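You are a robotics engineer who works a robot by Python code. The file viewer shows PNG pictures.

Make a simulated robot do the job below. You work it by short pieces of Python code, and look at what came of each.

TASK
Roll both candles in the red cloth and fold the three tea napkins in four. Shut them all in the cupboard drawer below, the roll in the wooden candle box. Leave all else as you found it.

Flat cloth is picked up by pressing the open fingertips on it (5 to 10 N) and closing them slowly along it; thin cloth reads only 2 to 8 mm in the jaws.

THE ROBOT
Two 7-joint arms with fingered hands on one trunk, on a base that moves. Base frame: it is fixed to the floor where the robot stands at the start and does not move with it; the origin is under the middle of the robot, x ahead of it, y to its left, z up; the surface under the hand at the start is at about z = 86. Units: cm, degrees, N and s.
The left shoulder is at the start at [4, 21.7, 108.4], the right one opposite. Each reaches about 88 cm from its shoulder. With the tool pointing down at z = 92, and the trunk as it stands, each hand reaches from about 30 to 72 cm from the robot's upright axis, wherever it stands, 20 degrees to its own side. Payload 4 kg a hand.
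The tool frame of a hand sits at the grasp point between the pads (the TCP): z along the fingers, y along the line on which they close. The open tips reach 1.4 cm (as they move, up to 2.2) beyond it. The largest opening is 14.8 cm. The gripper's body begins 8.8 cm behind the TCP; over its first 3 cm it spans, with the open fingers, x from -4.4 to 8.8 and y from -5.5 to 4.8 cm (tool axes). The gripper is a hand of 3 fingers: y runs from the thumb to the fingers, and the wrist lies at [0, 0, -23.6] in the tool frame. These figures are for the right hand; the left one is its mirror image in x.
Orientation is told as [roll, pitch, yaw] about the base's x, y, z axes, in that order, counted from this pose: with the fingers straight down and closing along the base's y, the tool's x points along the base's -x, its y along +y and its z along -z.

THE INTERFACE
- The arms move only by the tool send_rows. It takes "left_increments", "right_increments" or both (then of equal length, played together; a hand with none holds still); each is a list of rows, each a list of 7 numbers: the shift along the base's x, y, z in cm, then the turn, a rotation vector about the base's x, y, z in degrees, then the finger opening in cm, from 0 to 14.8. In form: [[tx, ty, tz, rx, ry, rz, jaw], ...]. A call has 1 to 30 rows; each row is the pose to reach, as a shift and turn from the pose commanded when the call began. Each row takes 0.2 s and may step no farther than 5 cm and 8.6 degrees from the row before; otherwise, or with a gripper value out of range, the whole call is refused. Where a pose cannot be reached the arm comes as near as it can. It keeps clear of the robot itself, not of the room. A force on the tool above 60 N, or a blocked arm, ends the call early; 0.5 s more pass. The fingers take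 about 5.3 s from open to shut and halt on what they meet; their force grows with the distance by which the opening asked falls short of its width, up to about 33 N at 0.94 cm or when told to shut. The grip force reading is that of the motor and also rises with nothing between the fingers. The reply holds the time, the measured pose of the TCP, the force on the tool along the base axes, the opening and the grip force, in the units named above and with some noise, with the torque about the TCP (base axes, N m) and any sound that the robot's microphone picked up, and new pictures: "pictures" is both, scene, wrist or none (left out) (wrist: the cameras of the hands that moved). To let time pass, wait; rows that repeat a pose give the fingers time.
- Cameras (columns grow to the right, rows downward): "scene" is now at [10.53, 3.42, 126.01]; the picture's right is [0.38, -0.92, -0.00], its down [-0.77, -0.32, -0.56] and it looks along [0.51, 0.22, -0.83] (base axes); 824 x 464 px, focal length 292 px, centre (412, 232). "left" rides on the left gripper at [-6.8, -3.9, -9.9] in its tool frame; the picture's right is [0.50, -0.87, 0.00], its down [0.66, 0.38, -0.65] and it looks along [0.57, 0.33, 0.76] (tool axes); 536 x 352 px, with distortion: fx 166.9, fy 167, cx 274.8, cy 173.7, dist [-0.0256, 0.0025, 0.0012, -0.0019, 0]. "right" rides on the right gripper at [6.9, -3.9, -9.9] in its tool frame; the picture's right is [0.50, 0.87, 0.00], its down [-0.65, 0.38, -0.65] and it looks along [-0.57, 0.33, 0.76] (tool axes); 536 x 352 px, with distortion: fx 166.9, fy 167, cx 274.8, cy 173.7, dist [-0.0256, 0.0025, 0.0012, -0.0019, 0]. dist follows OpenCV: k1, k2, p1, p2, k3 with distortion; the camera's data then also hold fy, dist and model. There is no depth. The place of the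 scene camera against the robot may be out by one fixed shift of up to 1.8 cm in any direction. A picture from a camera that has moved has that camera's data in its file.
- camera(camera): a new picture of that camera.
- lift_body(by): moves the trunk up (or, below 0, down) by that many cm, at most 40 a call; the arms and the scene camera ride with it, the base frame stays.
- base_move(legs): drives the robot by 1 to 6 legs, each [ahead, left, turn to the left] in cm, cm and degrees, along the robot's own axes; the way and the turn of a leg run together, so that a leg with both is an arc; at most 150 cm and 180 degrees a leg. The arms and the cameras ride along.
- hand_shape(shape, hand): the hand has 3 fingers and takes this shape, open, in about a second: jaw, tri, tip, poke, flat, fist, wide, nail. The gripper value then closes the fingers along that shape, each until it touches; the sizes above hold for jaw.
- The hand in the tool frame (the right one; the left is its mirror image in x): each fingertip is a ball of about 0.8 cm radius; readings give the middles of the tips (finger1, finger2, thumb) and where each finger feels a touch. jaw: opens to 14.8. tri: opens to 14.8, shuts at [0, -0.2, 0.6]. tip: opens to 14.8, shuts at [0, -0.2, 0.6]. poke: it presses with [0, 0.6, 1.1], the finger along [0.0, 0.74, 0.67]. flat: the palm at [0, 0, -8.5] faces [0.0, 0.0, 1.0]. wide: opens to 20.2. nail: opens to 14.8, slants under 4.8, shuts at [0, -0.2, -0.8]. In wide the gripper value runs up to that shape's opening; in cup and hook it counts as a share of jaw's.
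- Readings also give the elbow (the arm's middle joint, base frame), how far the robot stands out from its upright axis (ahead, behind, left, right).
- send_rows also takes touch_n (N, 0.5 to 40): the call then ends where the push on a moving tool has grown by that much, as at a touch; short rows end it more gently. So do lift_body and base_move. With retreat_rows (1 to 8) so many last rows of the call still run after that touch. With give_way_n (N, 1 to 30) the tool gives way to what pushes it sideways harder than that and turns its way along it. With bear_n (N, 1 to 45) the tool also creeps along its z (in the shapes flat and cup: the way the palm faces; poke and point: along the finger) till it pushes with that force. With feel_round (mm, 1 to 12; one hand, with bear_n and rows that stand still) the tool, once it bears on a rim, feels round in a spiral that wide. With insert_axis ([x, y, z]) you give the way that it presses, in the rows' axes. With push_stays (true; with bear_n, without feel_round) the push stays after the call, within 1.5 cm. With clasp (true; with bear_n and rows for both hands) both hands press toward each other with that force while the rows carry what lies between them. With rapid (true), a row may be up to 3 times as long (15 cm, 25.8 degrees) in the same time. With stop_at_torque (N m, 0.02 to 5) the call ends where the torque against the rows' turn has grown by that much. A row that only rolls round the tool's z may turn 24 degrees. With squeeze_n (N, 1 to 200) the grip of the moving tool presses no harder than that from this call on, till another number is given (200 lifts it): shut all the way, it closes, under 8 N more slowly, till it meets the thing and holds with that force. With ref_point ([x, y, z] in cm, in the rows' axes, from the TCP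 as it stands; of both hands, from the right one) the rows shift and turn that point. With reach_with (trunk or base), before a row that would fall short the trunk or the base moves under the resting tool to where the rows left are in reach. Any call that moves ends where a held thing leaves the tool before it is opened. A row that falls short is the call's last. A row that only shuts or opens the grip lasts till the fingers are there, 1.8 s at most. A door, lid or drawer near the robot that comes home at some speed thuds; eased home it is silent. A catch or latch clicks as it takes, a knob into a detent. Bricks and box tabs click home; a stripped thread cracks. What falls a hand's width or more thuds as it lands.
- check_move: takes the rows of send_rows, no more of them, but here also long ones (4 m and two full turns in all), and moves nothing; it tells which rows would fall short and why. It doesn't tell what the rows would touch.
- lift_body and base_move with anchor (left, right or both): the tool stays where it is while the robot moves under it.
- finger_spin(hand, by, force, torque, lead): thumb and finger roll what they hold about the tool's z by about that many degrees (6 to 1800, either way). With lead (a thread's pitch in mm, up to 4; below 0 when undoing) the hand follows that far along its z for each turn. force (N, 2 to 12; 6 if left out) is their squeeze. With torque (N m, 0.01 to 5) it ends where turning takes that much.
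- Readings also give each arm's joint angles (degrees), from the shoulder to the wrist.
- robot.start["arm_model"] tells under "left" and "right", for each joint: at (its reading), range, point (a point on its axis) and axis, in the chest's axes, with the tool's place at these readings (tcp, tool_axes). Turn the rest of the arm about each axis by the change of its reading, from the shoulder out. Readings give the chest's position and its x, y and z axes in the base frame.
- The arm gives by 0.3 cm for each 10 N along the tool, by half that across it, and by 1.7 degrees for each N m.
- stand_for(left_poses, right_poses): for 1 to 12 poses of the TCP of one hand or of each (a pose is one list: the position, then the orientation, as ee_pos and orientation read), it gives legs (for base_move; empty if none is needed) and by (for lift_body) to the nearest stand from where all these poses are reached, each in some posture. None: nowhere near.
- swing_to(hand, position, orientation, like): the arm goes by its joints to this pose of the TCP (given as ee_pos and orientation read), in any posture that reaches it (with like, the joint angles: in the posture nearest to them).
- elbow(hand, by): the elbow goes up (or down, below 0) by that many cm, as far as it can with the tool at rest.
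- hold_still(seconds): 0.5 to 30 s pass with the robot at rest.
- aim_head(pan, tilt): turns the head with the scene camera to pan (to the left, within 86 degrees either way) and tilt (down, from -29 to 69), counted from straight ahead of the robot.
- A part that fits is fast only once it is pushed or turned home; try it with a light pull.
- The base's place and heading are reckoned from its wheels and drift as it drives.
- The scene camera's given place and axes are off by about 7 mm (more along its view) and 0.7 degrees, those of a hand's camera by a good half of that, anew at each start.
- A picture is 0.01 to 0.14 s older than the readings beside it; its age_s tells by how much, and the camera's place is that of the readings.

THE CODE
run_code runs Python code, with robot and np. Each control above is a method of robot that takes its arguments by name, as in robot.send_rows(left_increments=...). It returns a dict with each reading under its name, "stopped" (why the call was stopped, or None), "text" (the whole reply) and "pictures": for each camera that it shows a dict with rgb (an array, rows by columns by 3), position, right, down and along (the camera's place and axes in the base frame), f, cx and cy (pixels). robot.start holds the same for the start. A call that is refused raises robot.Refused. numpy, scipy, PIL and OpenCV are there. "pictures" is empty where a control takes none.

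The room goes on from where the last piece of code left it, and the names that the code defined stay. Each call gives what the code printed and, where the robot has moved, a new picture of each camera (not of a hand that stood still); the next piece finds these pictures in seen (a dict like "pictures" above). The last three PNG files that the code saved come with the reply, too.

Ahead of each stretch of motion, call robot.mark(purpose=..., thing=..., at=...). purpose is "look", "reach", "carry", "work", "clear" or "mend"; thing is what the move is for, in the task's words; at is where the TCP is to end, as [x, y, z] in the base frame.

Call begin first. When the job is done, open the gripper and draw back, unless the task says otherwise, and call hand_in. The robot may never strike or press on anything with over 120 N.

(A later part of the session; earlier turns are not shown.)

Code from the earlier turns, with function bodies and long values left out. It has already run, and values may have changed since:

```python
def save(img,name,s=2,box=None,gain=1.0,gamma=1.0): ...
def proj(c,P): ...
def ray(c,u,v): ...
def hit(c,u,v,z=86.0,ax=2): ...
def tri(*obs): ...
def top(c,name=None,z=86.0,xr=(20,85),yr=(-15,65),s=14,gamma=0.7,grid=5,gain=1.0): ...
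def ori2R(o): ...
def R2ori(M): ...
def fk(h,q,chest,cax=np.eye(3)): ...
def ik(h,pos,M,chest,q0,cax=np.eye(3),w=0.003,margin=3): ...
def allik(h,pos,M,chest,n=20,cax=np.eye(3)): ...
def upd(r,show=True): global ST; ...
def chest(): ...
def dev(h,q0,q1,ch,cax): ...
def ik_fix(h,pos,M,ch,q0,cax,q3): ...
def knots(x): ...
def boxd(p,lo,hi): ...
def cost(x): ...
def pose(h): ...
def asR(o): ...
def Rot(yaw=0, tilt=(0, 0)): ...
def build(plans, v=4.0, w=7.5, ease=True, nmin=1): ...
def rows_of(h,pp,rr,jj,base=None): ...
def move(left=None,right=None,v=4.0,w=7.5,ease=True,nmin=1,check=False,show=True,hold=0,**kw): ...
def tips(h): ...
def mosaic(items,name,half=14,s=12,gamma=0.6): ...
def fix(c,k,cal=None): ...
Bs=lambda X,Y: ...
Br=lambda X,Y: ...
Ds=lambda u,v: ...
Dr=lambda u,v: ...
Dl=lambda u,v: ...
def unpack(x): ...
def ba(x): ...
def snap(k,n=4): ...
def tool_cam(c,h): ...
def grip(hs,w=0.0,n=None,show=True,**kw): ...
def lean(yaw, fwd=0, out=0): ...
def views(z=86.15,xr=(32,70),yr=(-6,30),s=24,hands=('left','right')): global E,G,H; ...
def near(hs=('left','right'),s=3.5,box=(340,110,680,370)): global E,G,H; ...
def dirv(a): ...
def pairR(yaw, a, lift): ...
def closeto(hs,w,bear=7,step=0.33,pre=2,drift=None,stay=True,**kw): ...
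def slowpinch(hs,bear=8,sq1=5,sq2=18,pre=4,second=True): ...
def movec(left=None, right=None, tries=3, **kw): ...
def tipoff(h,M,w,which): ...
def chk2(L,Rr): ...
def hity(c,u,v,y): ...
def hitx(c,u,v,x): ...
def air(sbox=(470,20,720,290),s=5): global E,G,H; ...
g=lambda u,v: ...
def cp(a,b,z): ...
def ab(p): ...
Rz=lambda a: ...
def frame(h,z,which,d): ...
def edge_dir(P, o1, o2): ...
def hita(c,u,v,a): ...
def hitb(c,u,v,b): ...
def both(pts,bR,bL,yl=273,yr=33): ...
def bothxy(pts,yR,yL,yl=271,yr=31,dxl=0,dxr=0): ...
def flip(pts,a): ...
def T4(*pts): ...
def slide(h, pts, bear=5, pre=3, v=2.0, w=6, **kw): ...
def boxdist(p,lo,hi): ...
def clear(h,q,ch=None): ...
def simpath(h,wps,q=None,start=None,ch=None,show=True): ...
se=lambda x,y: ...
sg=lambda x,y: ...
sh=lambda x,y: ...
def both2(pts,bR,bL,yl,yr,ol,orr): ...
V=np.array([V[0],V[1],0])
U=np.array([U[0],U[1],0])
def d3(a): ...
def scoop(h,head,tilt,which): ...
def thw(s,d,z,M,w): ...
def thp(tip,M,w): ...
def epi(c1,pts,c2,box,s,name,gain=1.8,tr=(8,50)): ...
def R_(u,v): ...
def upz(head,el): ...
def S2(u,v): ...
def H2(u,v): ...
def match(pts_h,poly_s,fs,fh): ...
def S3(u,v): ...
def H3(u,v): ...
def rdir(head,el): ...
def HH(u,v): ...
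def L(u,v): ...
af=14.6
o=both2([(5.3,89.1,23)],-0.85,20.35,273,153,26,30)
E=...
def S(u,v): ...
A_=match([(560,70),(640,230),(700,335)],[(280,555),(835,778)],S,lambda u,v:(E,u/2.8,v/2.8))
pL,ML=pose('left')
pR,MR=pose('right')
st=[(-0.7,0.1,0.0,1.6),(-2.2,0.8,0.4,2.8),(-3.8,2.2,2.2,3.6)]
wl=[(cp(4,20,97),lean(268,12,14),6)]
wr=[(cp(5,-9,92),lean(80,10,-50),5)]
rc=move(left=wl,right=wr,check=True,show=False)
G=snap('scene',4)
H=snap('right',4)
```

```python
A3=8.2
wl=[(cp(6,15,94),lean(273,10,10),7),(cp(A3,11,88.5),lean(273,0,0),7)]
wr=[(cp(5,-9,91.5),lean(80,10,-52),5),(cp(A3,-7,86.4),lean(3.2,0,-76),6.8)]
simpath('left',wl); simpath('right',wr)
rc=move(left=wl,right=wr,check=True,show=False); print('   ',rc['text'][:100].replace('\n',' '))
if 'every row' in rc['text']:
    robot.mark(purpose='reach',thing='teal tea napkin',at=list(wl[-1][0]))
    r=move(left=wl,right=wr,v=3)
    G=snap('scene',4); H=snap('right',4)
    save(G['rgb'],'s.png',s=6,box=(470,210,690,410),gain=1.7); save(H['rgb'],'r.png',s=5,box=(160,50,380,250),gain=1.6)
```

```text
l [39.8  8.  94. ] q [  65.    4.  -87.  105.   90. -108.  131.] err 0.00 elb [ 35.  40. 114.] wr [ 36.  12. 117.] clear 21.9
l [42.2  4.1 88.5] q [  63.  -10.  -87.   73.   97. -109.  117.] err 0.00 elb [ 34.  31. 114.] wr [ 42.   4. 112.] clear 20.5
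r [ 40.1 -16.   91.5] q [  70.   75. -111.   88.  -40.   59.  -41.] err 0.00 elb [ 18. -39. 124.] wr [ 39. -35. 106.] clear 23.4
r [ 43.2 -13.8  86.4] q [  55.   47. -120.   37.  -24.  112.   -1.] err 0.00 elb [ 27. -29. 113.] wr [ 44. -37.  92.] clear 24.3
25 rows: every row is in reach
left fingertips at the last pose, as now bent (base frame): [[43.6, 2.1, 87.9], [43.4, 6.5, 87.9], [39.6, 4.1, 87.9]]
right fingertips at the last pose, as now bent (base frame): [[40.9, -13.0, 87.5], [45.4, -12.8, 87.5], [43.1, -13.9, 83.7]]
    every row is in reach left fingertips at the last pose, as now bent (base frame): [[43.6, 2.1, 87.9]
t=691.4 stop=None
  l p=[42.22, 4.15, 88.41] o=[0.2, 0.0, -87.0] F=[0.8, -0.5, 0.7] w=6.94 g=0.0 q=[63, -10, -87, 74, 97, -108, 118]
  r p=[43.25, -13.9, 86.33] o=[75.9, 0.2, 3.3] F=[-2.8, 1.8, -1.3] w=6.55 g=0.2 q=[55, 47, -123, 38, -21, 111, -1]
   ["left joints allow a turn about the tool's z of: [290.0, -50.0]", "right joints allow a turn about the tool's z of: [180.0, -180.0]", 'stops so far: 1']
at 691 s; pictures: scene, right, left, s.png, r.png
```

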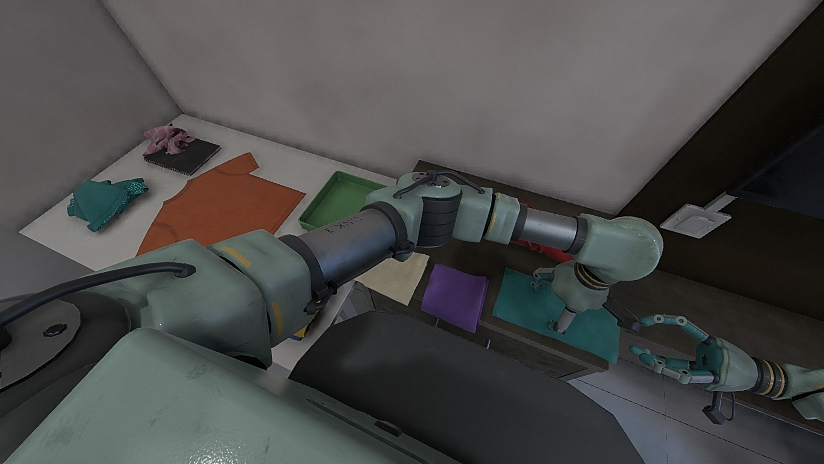

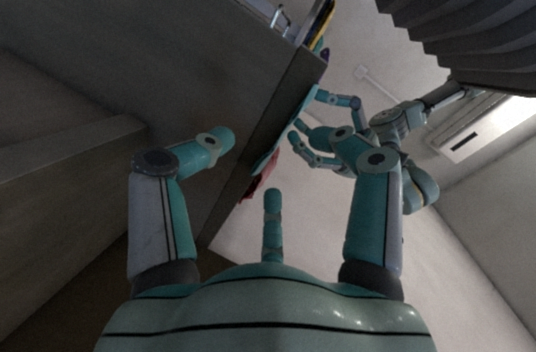

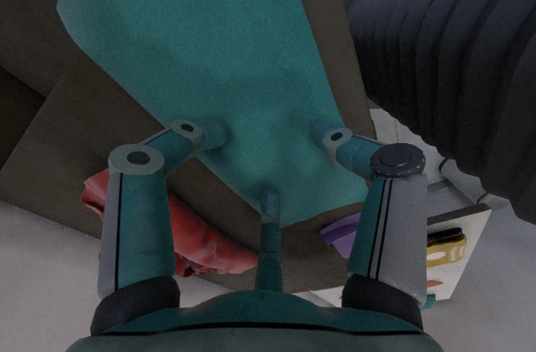

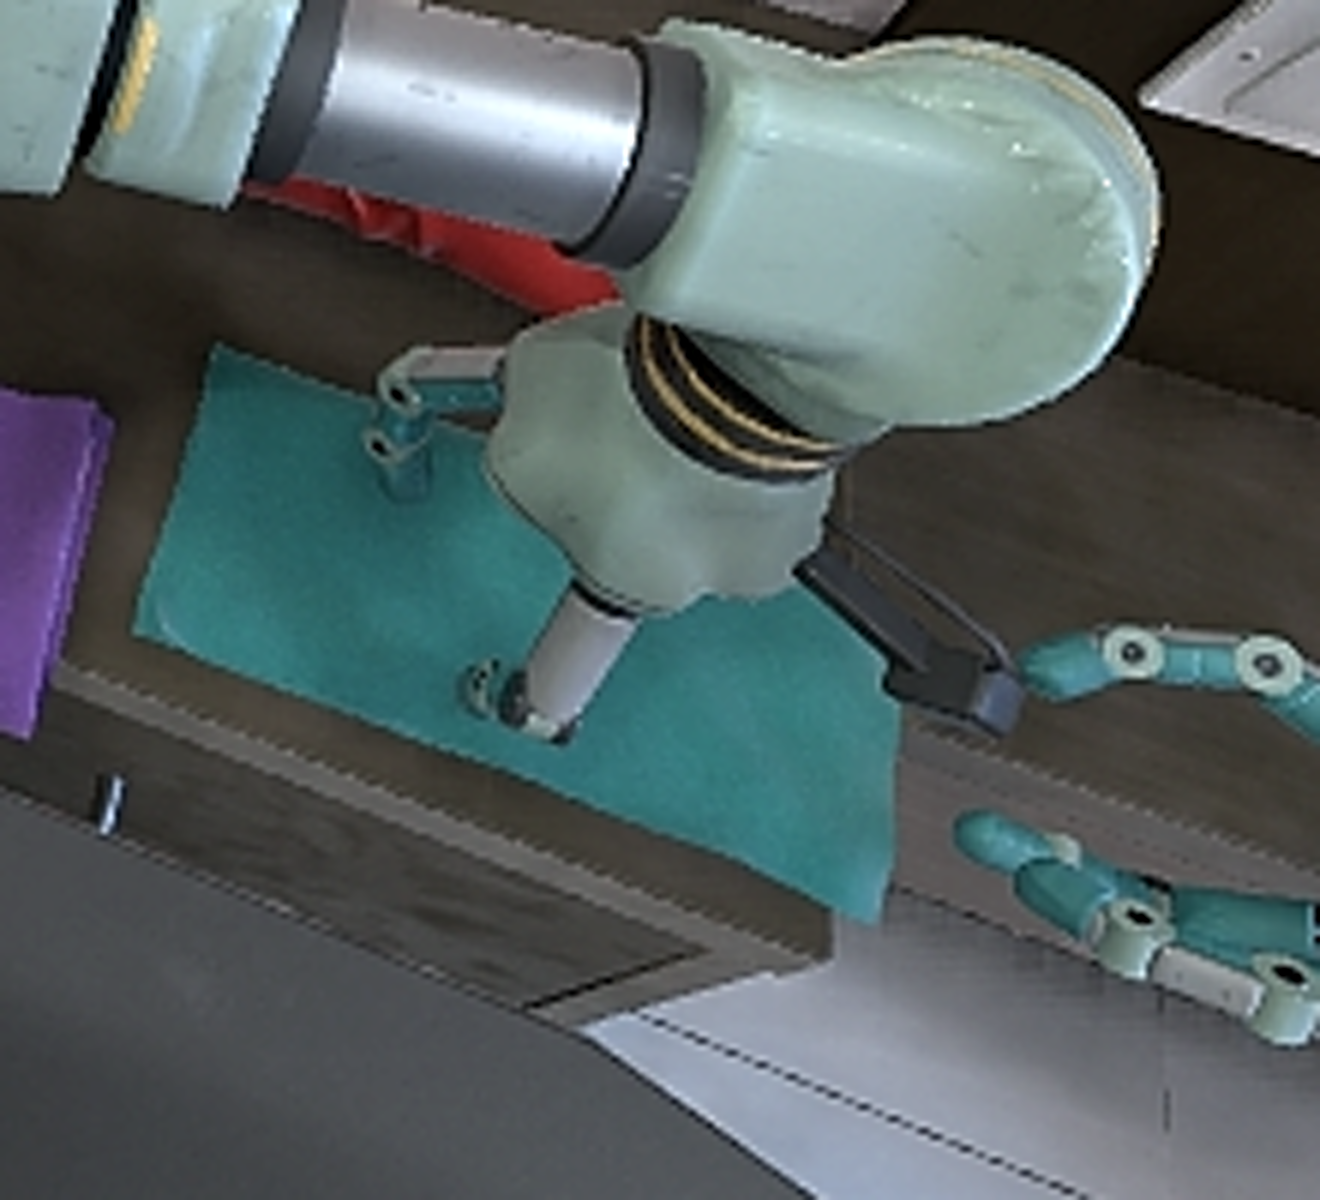

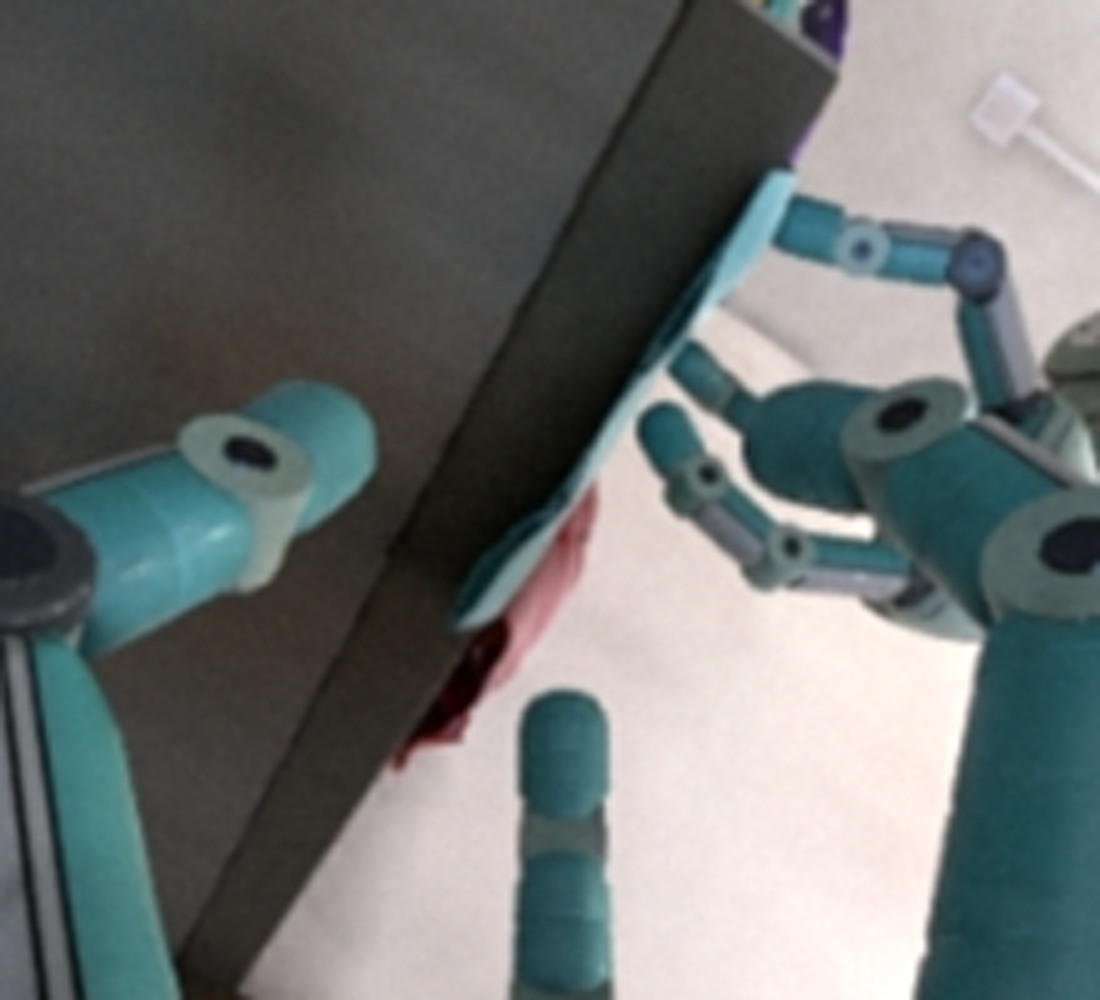

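```python
robot.mark(purpose='work',thing='teal tea napkin (nudge its end over the edge)',at=list(cp(A3,9.5,87.6)))
r=slide('left',[(cp(A3,9.5,0)[:2],0)],bear=4.5,pre=4,v=0.6)
pL,ML=pose('left')
M=lean(3.2,0,-76)
wl=[(pL+[0,0,3.5],ML,7),(np.array([42,20,98.]),lean(273,5,8),6),(np.array([40,42,105.]),lean(273,10,12),5)]
wr=[(cp(A3,-7,86.3),M,6.8),(cp(A3,-5.5,86.1),M,6.8),(cp(A3,-3.4,86.1),M,6.8)]
robot.mark(purpose='reach',thing='teal tea napkin (overhanging end)',at=list(cp(A3,-2.1,86.1)))
r=move(left=wl,right=wr,v=3.5)
G=snap('scene',4); H=snap('right',4)
save(G['rgb'],'s.png',s=6,box=(470,210,690,410),gain=1.7); save(H['rgb'],'r.png',s=5,box=(160,50,380,250),gain=1.6)
```

```text
t=693.9 stop=None
  l p=[42.24, 2.64, 87.61] o=[0.2, 0.1, -87.0] F=[0.9, 1.1, 5.3] w=6.84 g=0.0 q=[62, -12, -87, 69, 95, -107, 116]
  r p=[43.23, -13.83, 86.32] o=[76.0, 0.2, 3.2] F=[-2.4, 1.8, -1.7] w=6.55 g=0.1 q=[55, 47, -123, 38, -21, 111, -1]
[[44.47 -0.92 86.97]
 [44.07  6.38 87.02]
 [38.05  2.47 86.98]] None
t=697.5 stop=None
  l p=[39.92, 42.06, 104.85] o=[9.9, -11.9, -89.0] F=[0.7, -0.5, 1.3] w=5.02 g=0.1 q=[67, 59, -65, 128, 113, -103, 97]
  r p=[42.89, -10.16, 86.17] o=[75.9, 0.2, 3.1] F=[-2.8, 1.8, -1.3] w=6.55 g=0.0 q=[57, 49, -122, 49, -17, 98, 3]
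   ["left joints allow a turn about the tool's z of: [300.0, -80.0]", "right joints allow a turn about the tool's z of: [180.0, -190.0]", 'stops so far: 1']
at 698 s; pictures: scene, right, left, s.png, r.png
```

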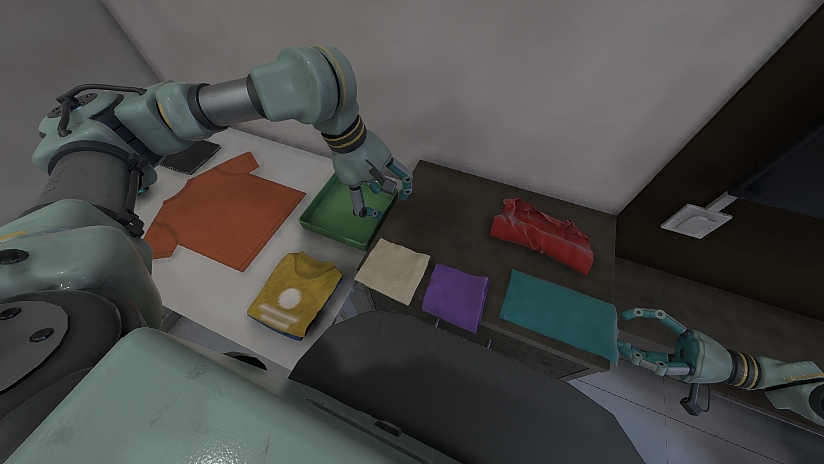

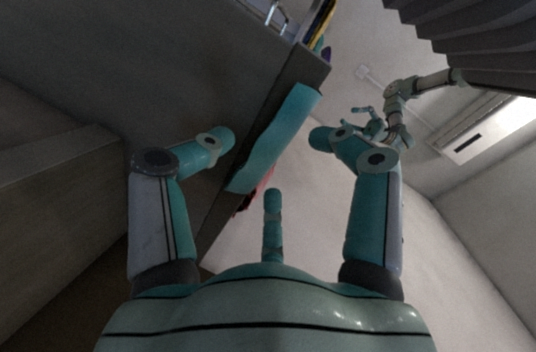

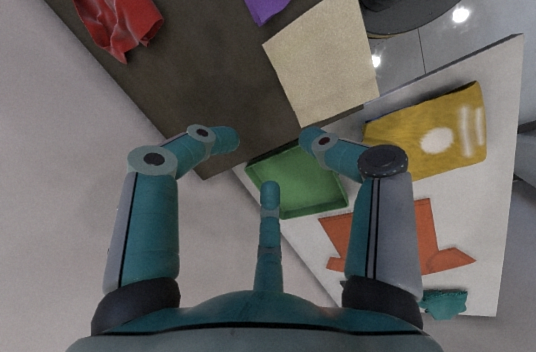

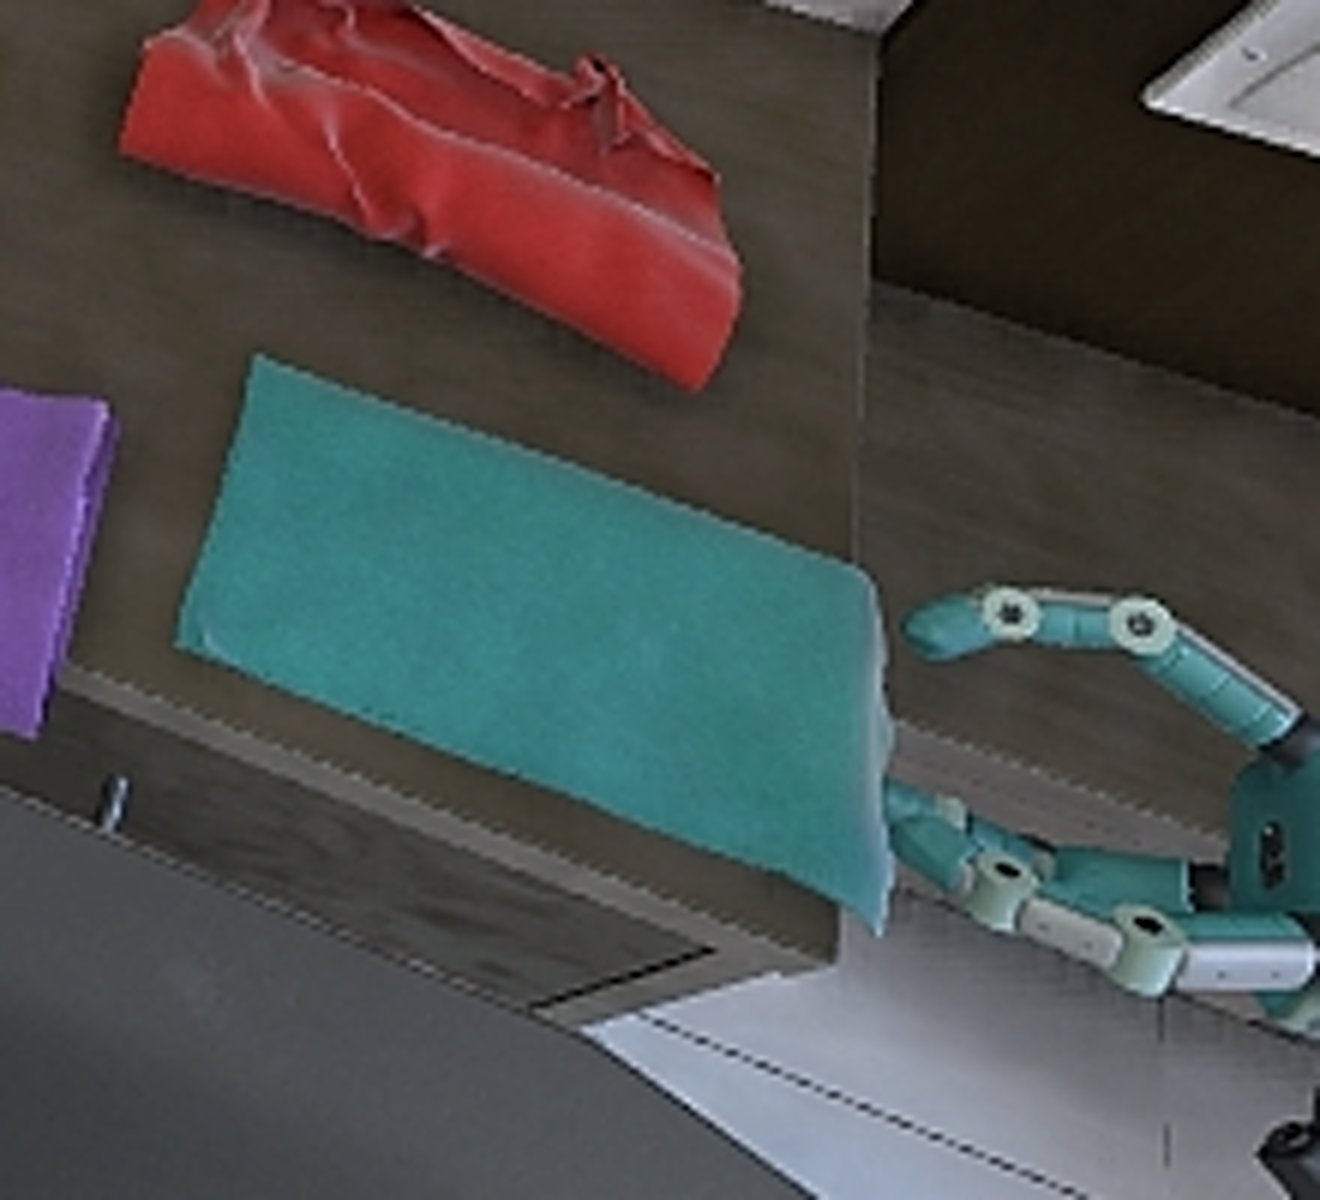

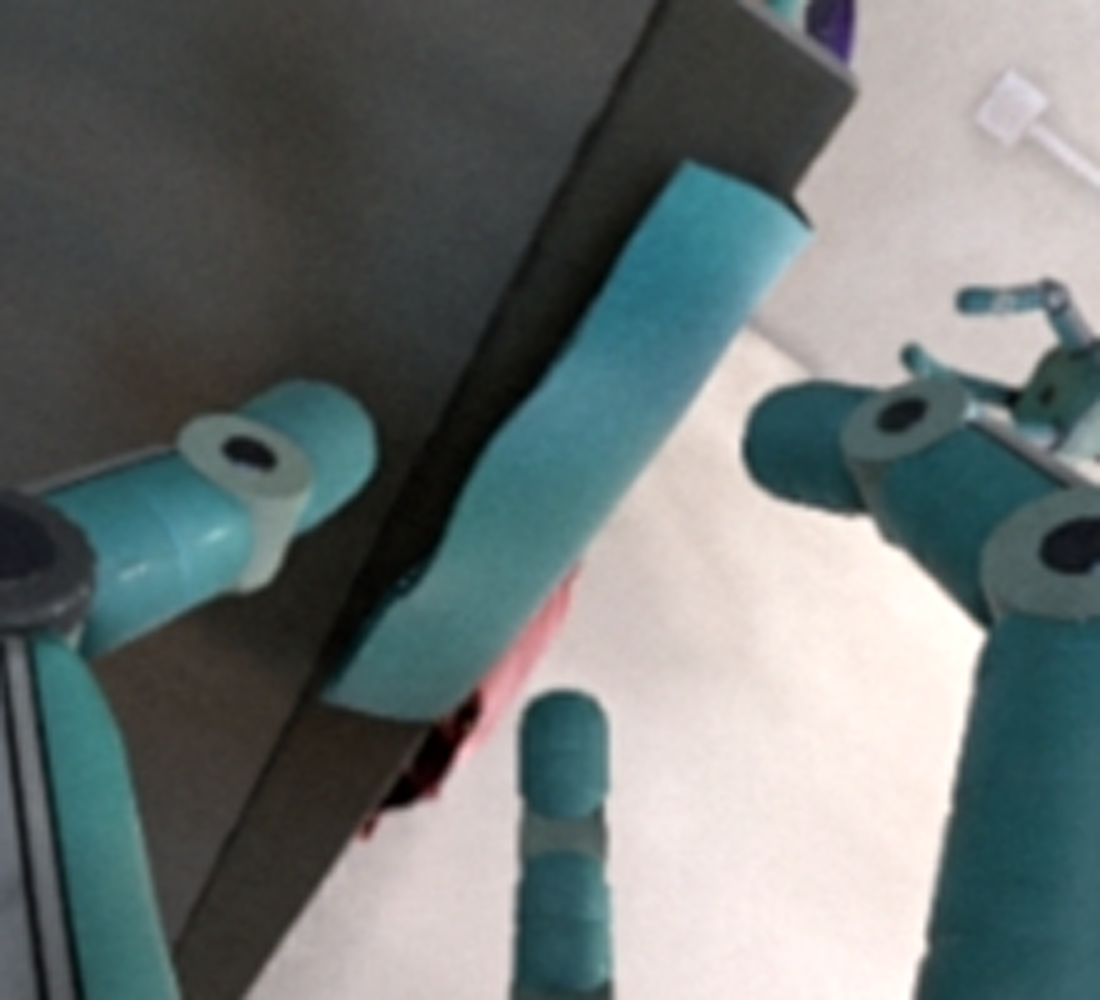

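```python
def HH(u,v): return (H,160+u/5,50+v/5)
P=tri(S(880,938),HH(688,160)); print(ab(P[0]),P[1])
A_=match([(630,240),(570,345),(495,435),(450,520),(420,580),(325,697)],[(880,938),(893,880),(884,790),(893,735),(883,690),(887,655),(872,590)],S,HH)
print([ab(x).round(1) for x in A_])
print([ab(t).round(2) for t in tips('right')])
for b_ in (-1.5,-2,-2.5,-3): print(b_,ab(hitb(*HH(495,435),b_)),ab(hitb(*HH(560,360),b_)))
print('left end',ab(hit(*S(178,645),86.4)),ab(hit(*S(258,355),86.8)))
```

```text
[ 2.19 -2.7  84.41] [0.06 0.06]
(630, 240) 0.45 0.01 [ 38.01 -10.05  84.27]
(570, 345) 1.14 0.02 [ 39.56 -10.08  84.28]
(495, 435) 1.72 0.01 [41.41 -9.88 84.  ]
(450, 520) 2.45 0.01 [43.15 -9.74 84.03]
(420, 580) 3.17 0.0 [44.54 -9.67 84.1 ]
(325, 697) 5.45 0.0 [48.49 -9.19 83.59]
[array([ 3.2, -2.9, 84.3]), array([ 4.8, -3. , 84.3]), array([ 6.7, -3. , 84. ]), array([ 8.4, -2.9, 84. ]), array([ 9.8, -2.9, 84.1]), array([13.8, -2.7, 83.6])]
[array([ 4.53, -2.23, 87.95]), array([11.67, -2.18, 88.  ]), array([ 8.12, -3.68, 82.01])]
-1.5 [ 7.39 -1.5  83.9 ] [ 5.65 -1.5  84.21]
-2 [ 7.14 -2.   83.93] [ 5.47 -2.   84.23]
-2.5 [ 6.89 -2.5  83.97] [ 5.28 -2.5  84.25]
-3 [ 6.63 -3.   84.  ] [ 5.1  -3.   84.28]
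left end [ 1.81 20.99 86.4 ] [13.71 21.01 86.8 ]
at 698 s; pictures: none, as the robot has not moved
```

```python
r=move(right=[(cp(A3,-1.65,86.2),M,6.4),(cp(A3,-1.8,86.9),M,4.2),(cp(A3,-2.0,87.55),M,2.4)],v=0.5,hold=1)
H=snap('right',2); save(H['rgb'],'r0.png',s=5,box=(160,50,380,250),gain=1.6)
print([ab(t).round(2) for t in tips('right')])
```

```text
t=701.4 stop=None
  l p=[39.94, 42.06, 104.86] o=[9.9, -11.8, -89.0] F=[0.8, -0.3, 1.2] w=5.02 g=0.0 q=[67, 59, -65, 128, 113, -104, 97]
  r p=[42.91, -8.82, 87.55] o=[76.1, -0.3, 3.2] F=[-2.7, 2.2, -1.9] w=2.4 g=0.1 q=[60, 51, -121, 57, -15, 92, 7]
   ["right joints allow a turn about the tool's z of: [170.0, -200.0]", 'stops so far: 1']
[array([ 6.5 , -1.12, 88.43]), array([ 9.91, -1.18, 88.42]), array([ 8.23, -1.9 , 85.46])]
at 701 s; pictures: scene, right, r0.png
```

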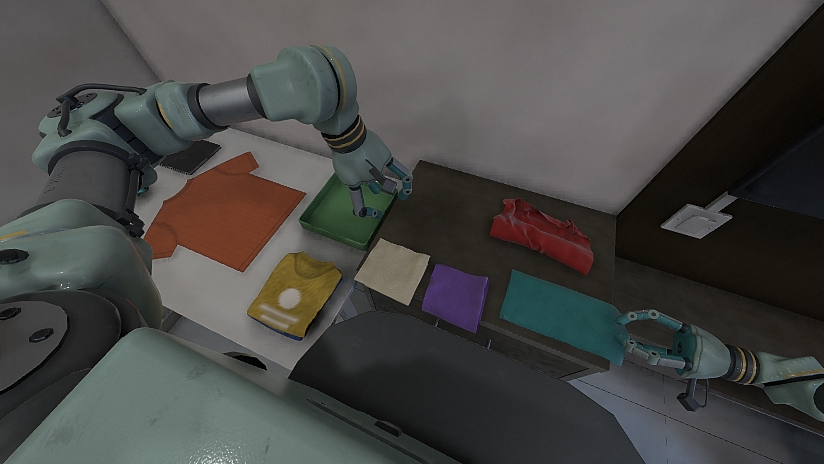

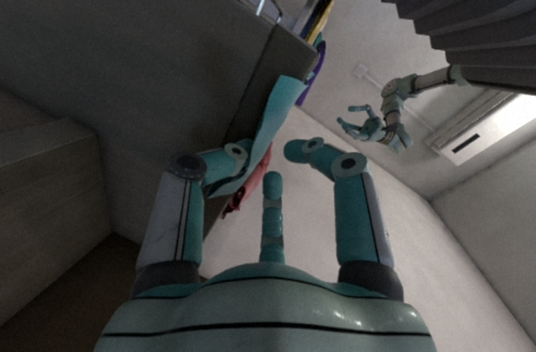

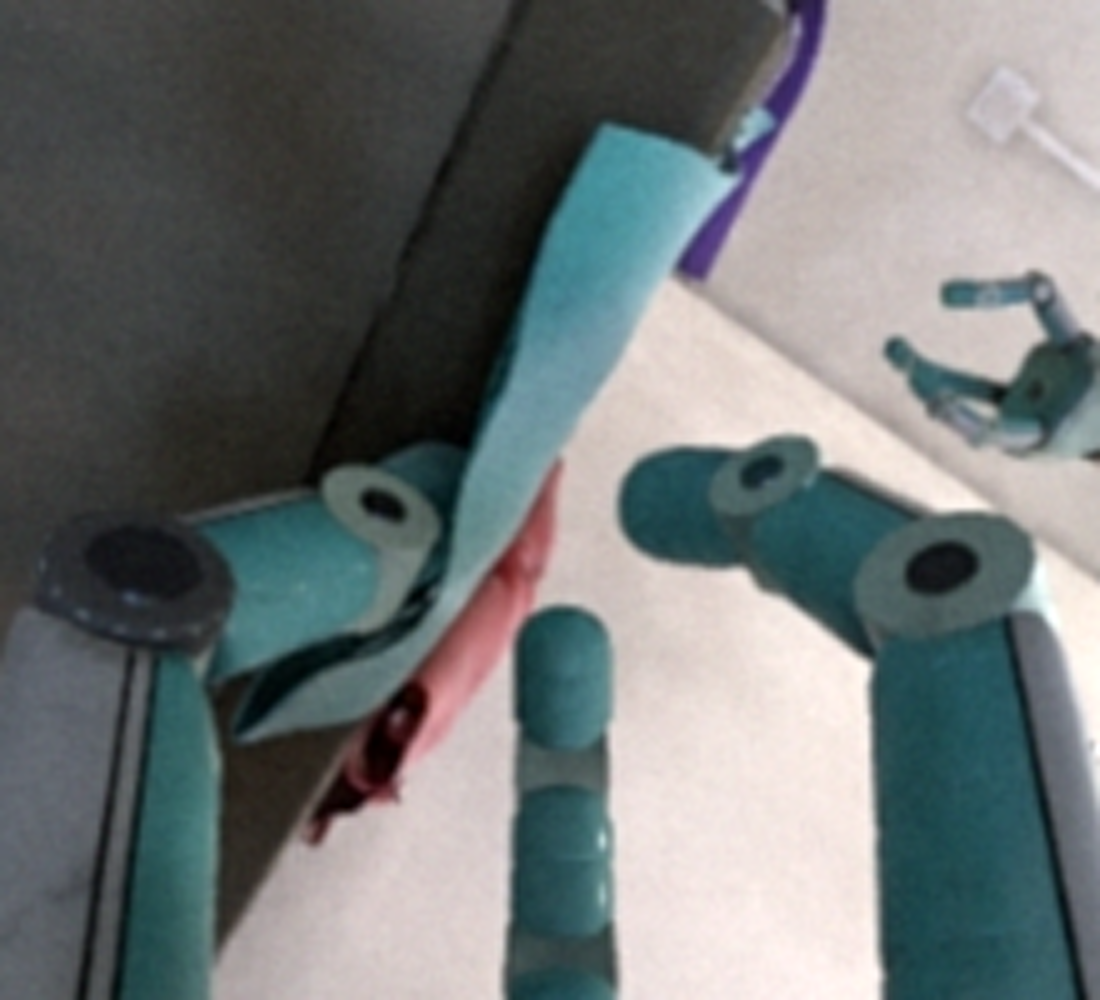

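```python
r=move(right=[(cp(A3,-2.15,87.65),M,1.8)],v=0.5,show=False)
r=grip('right',0,squeeze_n=16)
wp=flip([(0.6,91.4,-55),(4.5,94.6,-28),(8.9,95.6,-2),(13.3,93.5,17),(16.4,90.9,31),(18.3,88.6,52)],A3)
simpath('right',wp)
rc=move(right=wp,check=True,show=False,v=2.5,w=6); print(rc['text'][:300])
H=snap('right',2); save(H['rgb'],'r0.png',s=5,box=(160,50,380,250),gain=1.6)
```

```text
t=704.4 stop=None
  l p=[39.94, 42.06, 104.86] o=[9.9, -11.8, -89.0] F=[0.7, -0.5, 1.0] w=5.02 g=0.0 q=[67, 59, -65, 128, 113, -104, 97]
  r p=[42.94, -9.01, 87.68] o=[76.0, 0.3, 3.2] F=[-2.6, 1.5, -1.8] w=0.0 g=16.2 q=[60, 51, -122, 56, -16, 92, 7]
r [42.8 -6.8 91.8] q [  86.   60. -134.   89.  -21.   53.   41.] err 0.00 elb [ 27. -34. 126.] wr [ 44. -26. 105.] clear 20.0
r [42.6 -2.7 95.2] q [ 108.   51. -144.  112.  -71.   33.  114.] err 0.00 elb [ 31. -30. 134.] wr [ 43. -14. 116.] clear 22.0
r [42.3  2.  96.3] q [ 113.   26. -144.  118. -101.   48.  159.] err 0.00 elb [ 38. -17. 140.] wr [ 42.   1. 120.] clear 26.2
r [42.   6.6 94.2] q [ 109.    4. -144.  108.  -99.   62.  165.] err 0.00 elb [ 40.  -3. 139.] wr [ 42.  14. 117.] clear 25.4
r [41.9  9.9 91.5] q [ 101.  -10. -144.   94.  -97.   77.  159.] err 0.00 elb [ 40.   6. 134.] wr [ 41.  22. 112.] clear 20.9
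r [41.7 12.  89. ] q [  84.  -20. -142.   69. -116.  115.  139.] err 0.00 elb [ 37.  12. 124.] wr [ 41.  31. 104.] clear 14.1
23 rows: every row is in reach
right fingertips at the last pose, as now bent (base frame): [[41.0, 11.5, 88.1], [42.4, 11.7, 88.2], [41.7, 10.9, 89.1]]
every row is in reach
right fingertips at the last pose, as now bent (base frame): [[41.0, 11.5, 88.1], [42.4, 11.7, 88.2], [41.7, 10.9, 89.1]]
at 704 s; pictures: scene, right, r0.png
```

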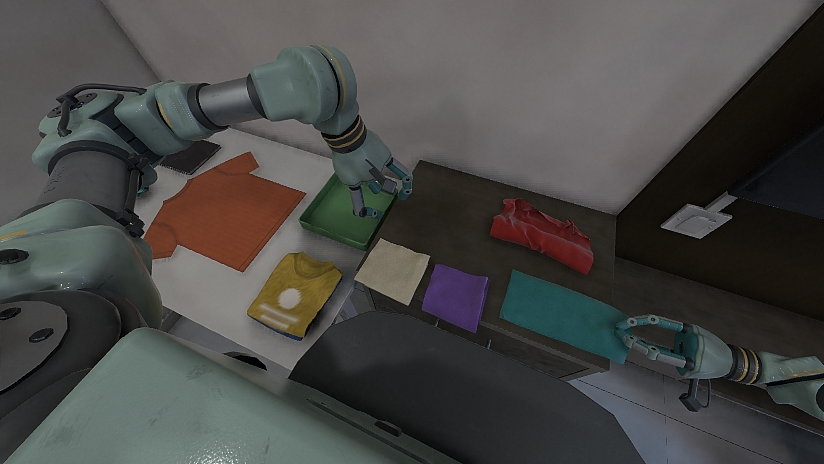

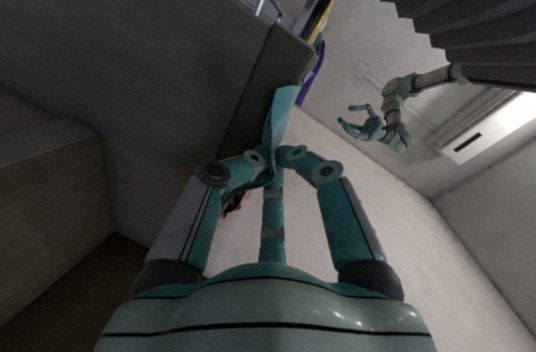

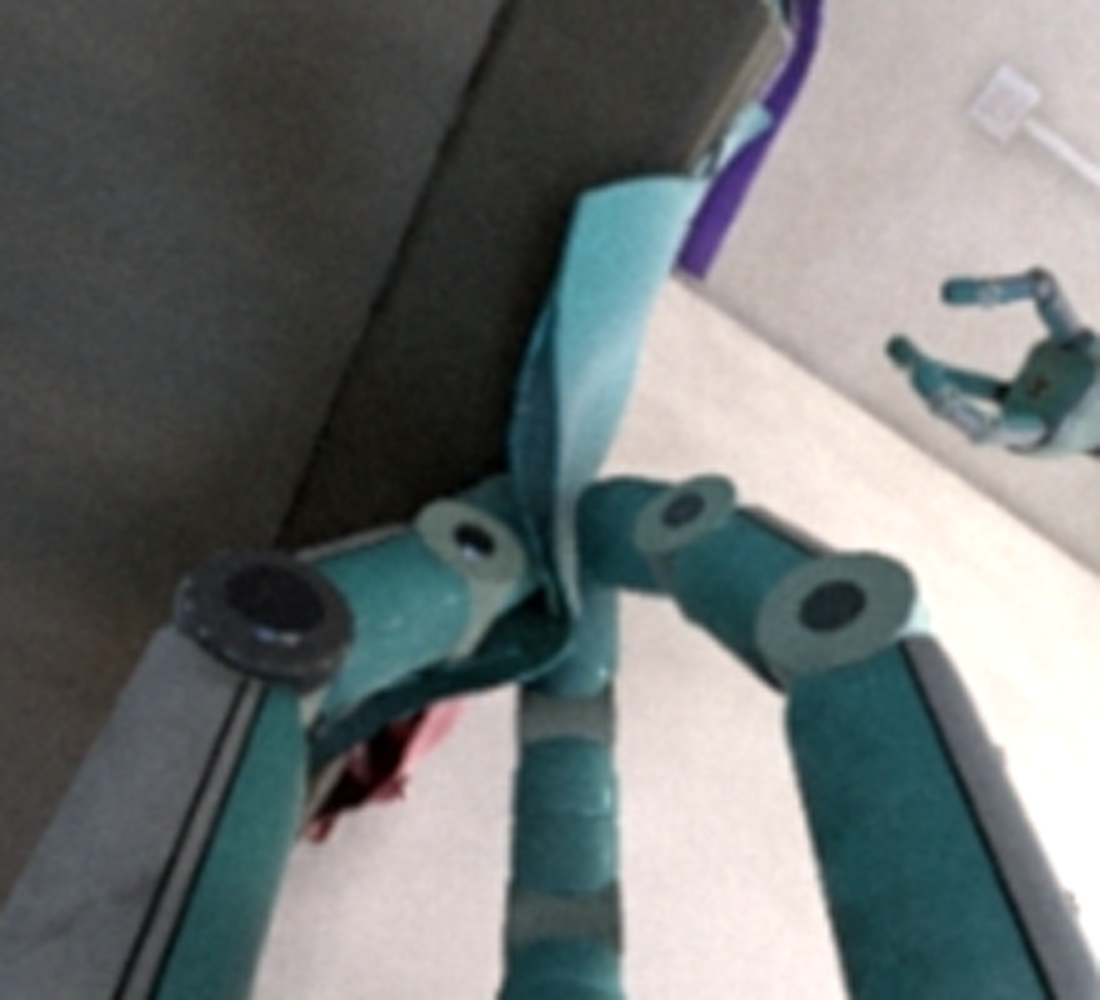

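```python
wp=[]
for k,x in enumerate([(0.6,91.4,-55),(4.5,94.6,-28),(8.9,95.6,-2),(13.3,93.5,17),(16.3,90.9,31),(18.1,88.7,52)]):
    wp+=flip([x],A3-0.06*k)
robot.mark(purpose='work',thing='teal tea napkin (second fold)',at=list(wp[-1][0]))
r=move(right=wp,v=2.5,w=6)
G=snap('scene',4); H=snap('right',4)
save(G['rgb'],'s.png',s=6,box=(440,210,660,380),gain=1.6)
save(H['rgb'],'r.png',s=4,box=(140,30,410,260),gain=1.5)
```

```text
t=710.4 stop=None
  l p=[39.96, 42.2, 104.78] o=[9.9, -11.9, -89.0] F=[0.3, -0.2, 0.8] w=5.02 g=0.1 q=[68, 58, -65, 128, 113, -104, 97]
  r p=[41.35, 11.72, 89.14] o=[-52.1, 0.3, 3.5] F=[0.7, 0.9, 2.4] w=0.0 g=16.2 q=[81, -14, -132, 72, -131, 125, 135]
   ["right joints allow a turn about the tool's z of: [50.0, -310.0]", 'stops so far: 1']
at 710 s; pictures: scene, right, s.png, r.png
```

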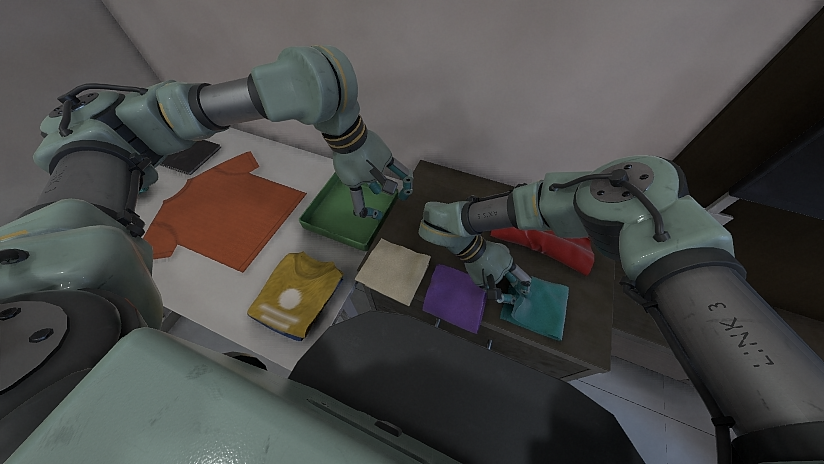

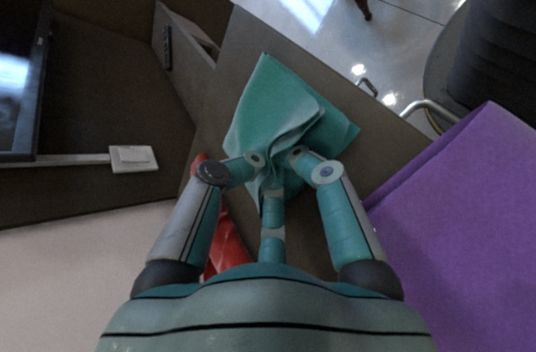

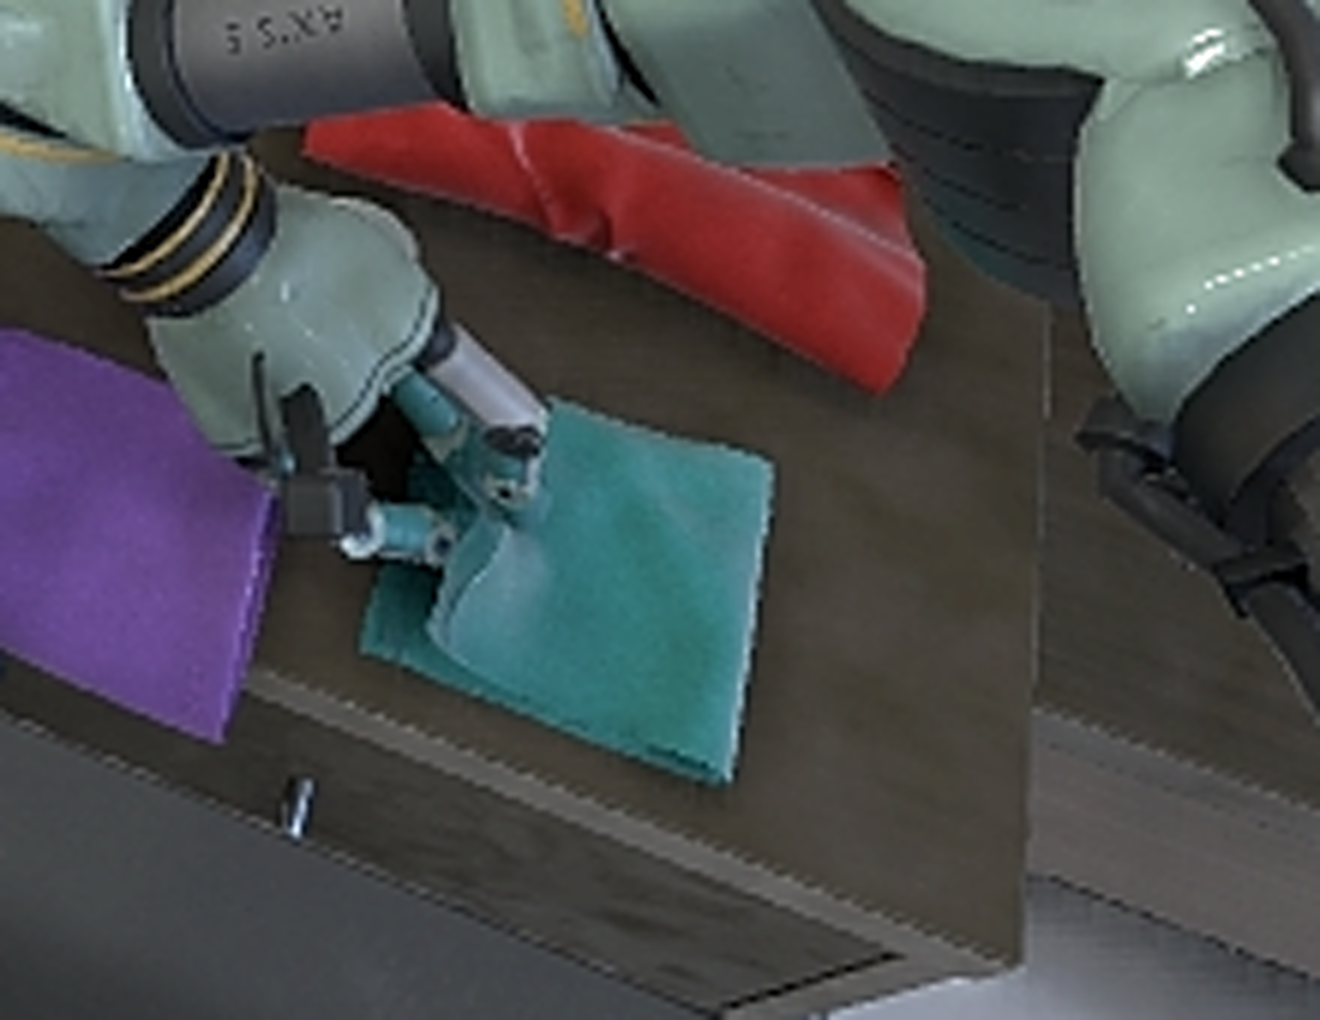

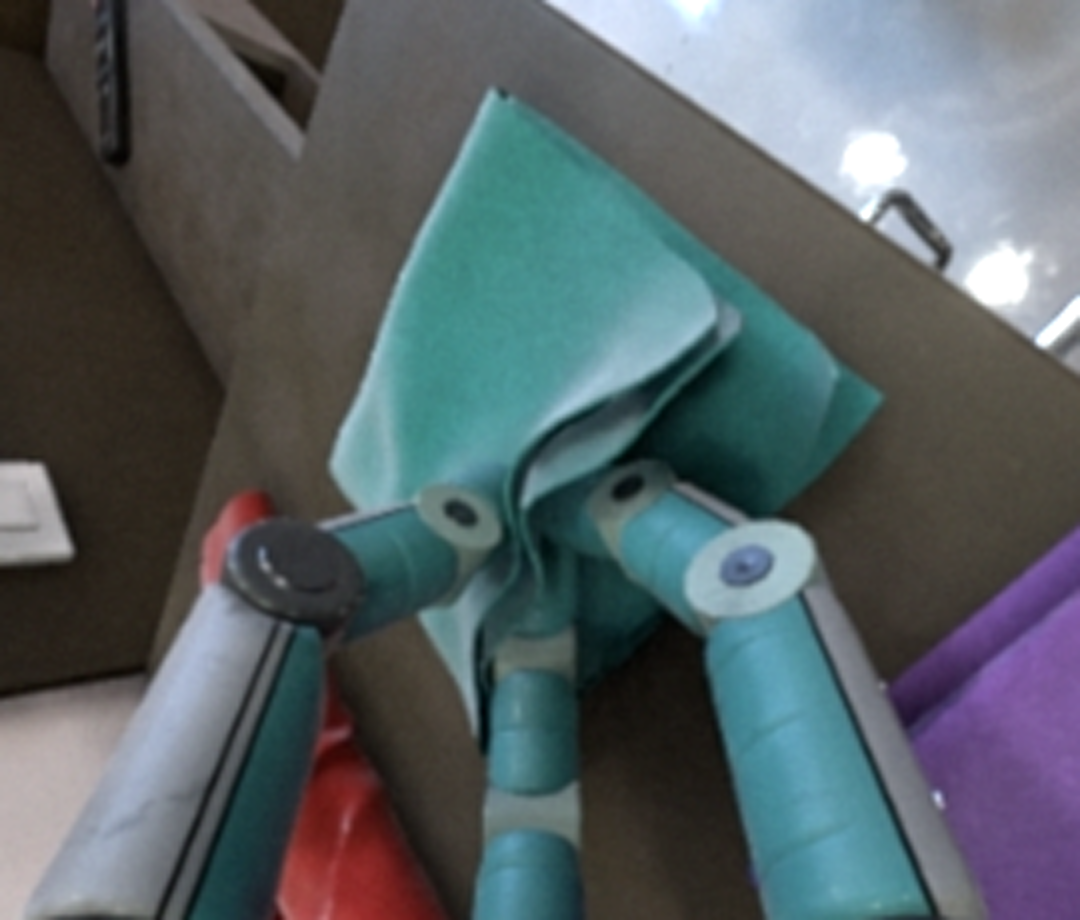

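```python
M=lean(3.2,0,52); p=pose('right')[0]
wp=[(p+0.4*V+[0,0,0.1],M,1.6),(p+1.7*V+[0,0,0.4],M,2.4),(p+4.6*V+[0,0,1.1],M,2.6),(p+5.8*V+[0,0,4.5],lean(15,0,36),3.5),(cp(8.2,19,96),lean(48,0,12),5)]
rc=move(right=wp,check=True,show=False); print(rc['text'][:60])
if 'every row' in rc['text']:
    robot.mark(purpose='clear',thing='teal tea napkin',at=list(cp(8.2,19,96)))
    r=move(right=wp[:3],v=0.8,w=6,show=False)
    r=move(right=wp[3:],v=3,w=7)
    G=snap('scene',4); H=snap('right',4)
    save(G['rgb'],'s.png',s=6,box=(440,210,660,380),gain=1.6)
    save(H['rgb'],'r.png',s=4,box=(140,0,410,230),gain=1.5)
```

```text
15 rows: right hand would fall short: row 6, 7 (row 6: the arm would meet the other arm; short by 2.1 cm and 2.0 degrees; another posture of the arm reaches the last pose; with reach_with the robot looks for a place from which the rows are in reach)
right fingertips at the last pose, as now bent (base frame): [[40.9, 11.8, 95.2], [41.8, 12.9, 95.1], [42.3, 11.5, 95.4]]
right hand would fall short: row 6, 7 (row 6: the arm would
at 710 s; pictures: scene
```

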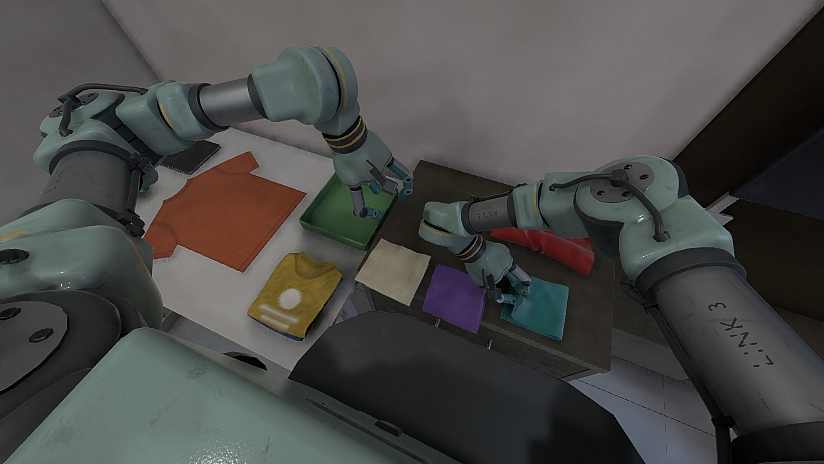

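```python
pL,ML=pose('left')
wl=[(pL+np.array([-3,8,1.5])*f,ML,5) for f in (0.25,0.6,1.0)]
rc=move(left=wl+[wl[-1]]*2,right=wp,check=True,show=False); print(rc['text'][:60])
if 'every row' in rc['text']:
    robot.mark(purpose='clear',thing='teal tea napkin',at=list(cp(8.2,19,96)))
    r=move(left=wl,right=wp[:3],v=1.1,w=6,show=False)
    r=move(right=wp[3:],v=3,w=7)
    G=snap('scene',4); H=snap('right',4)
    save(G['rgb'],'s.png',s=6,box=(440,210,660,380),gain=1.6)
    save(H['rgb'],'r.png',s=4,box=(140,0,410,230),gain=1.5)
```

```text
15 rows: every row is in reach
left fingertips at the last pose, as now bent (base frame): [[38.8, 47.2, 106.6], [38.6, 52.8, 105.4], [33.8, 49.8, 105.2]]
right fingertips at the last pose, as now bent (base frame): [[40.9, 11.8, 95.2], [41.8, 12.9, 95.1], [42.3, 11.5, 95.4]]
every row is in reach
left fingertips at the last pose, as n
t=716.2 stop=None
  l p=[36.93, 50.1, 106.32] o=[9.9, -11.9, -89.0] F=[-0.2, -0.9, 1.0] w=5.02 g=0.0 q=[65, 73, -61, 128, 117, -99, 81]
  r p=[41.7, 12.07, 96.02] o=[-8.7, 8.5, 47.1] F=[0.3, 0.5, 0.8] w=5.06 g=0.0 q=[88, 16, -107, 107, -128, 102, 106]
   ["right joints allow a turn about the tool's z of: [90.0, -290.0]", 'stops so far: 1']
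at 716 s; pictures: scene, right, left, s.png, r.png
```

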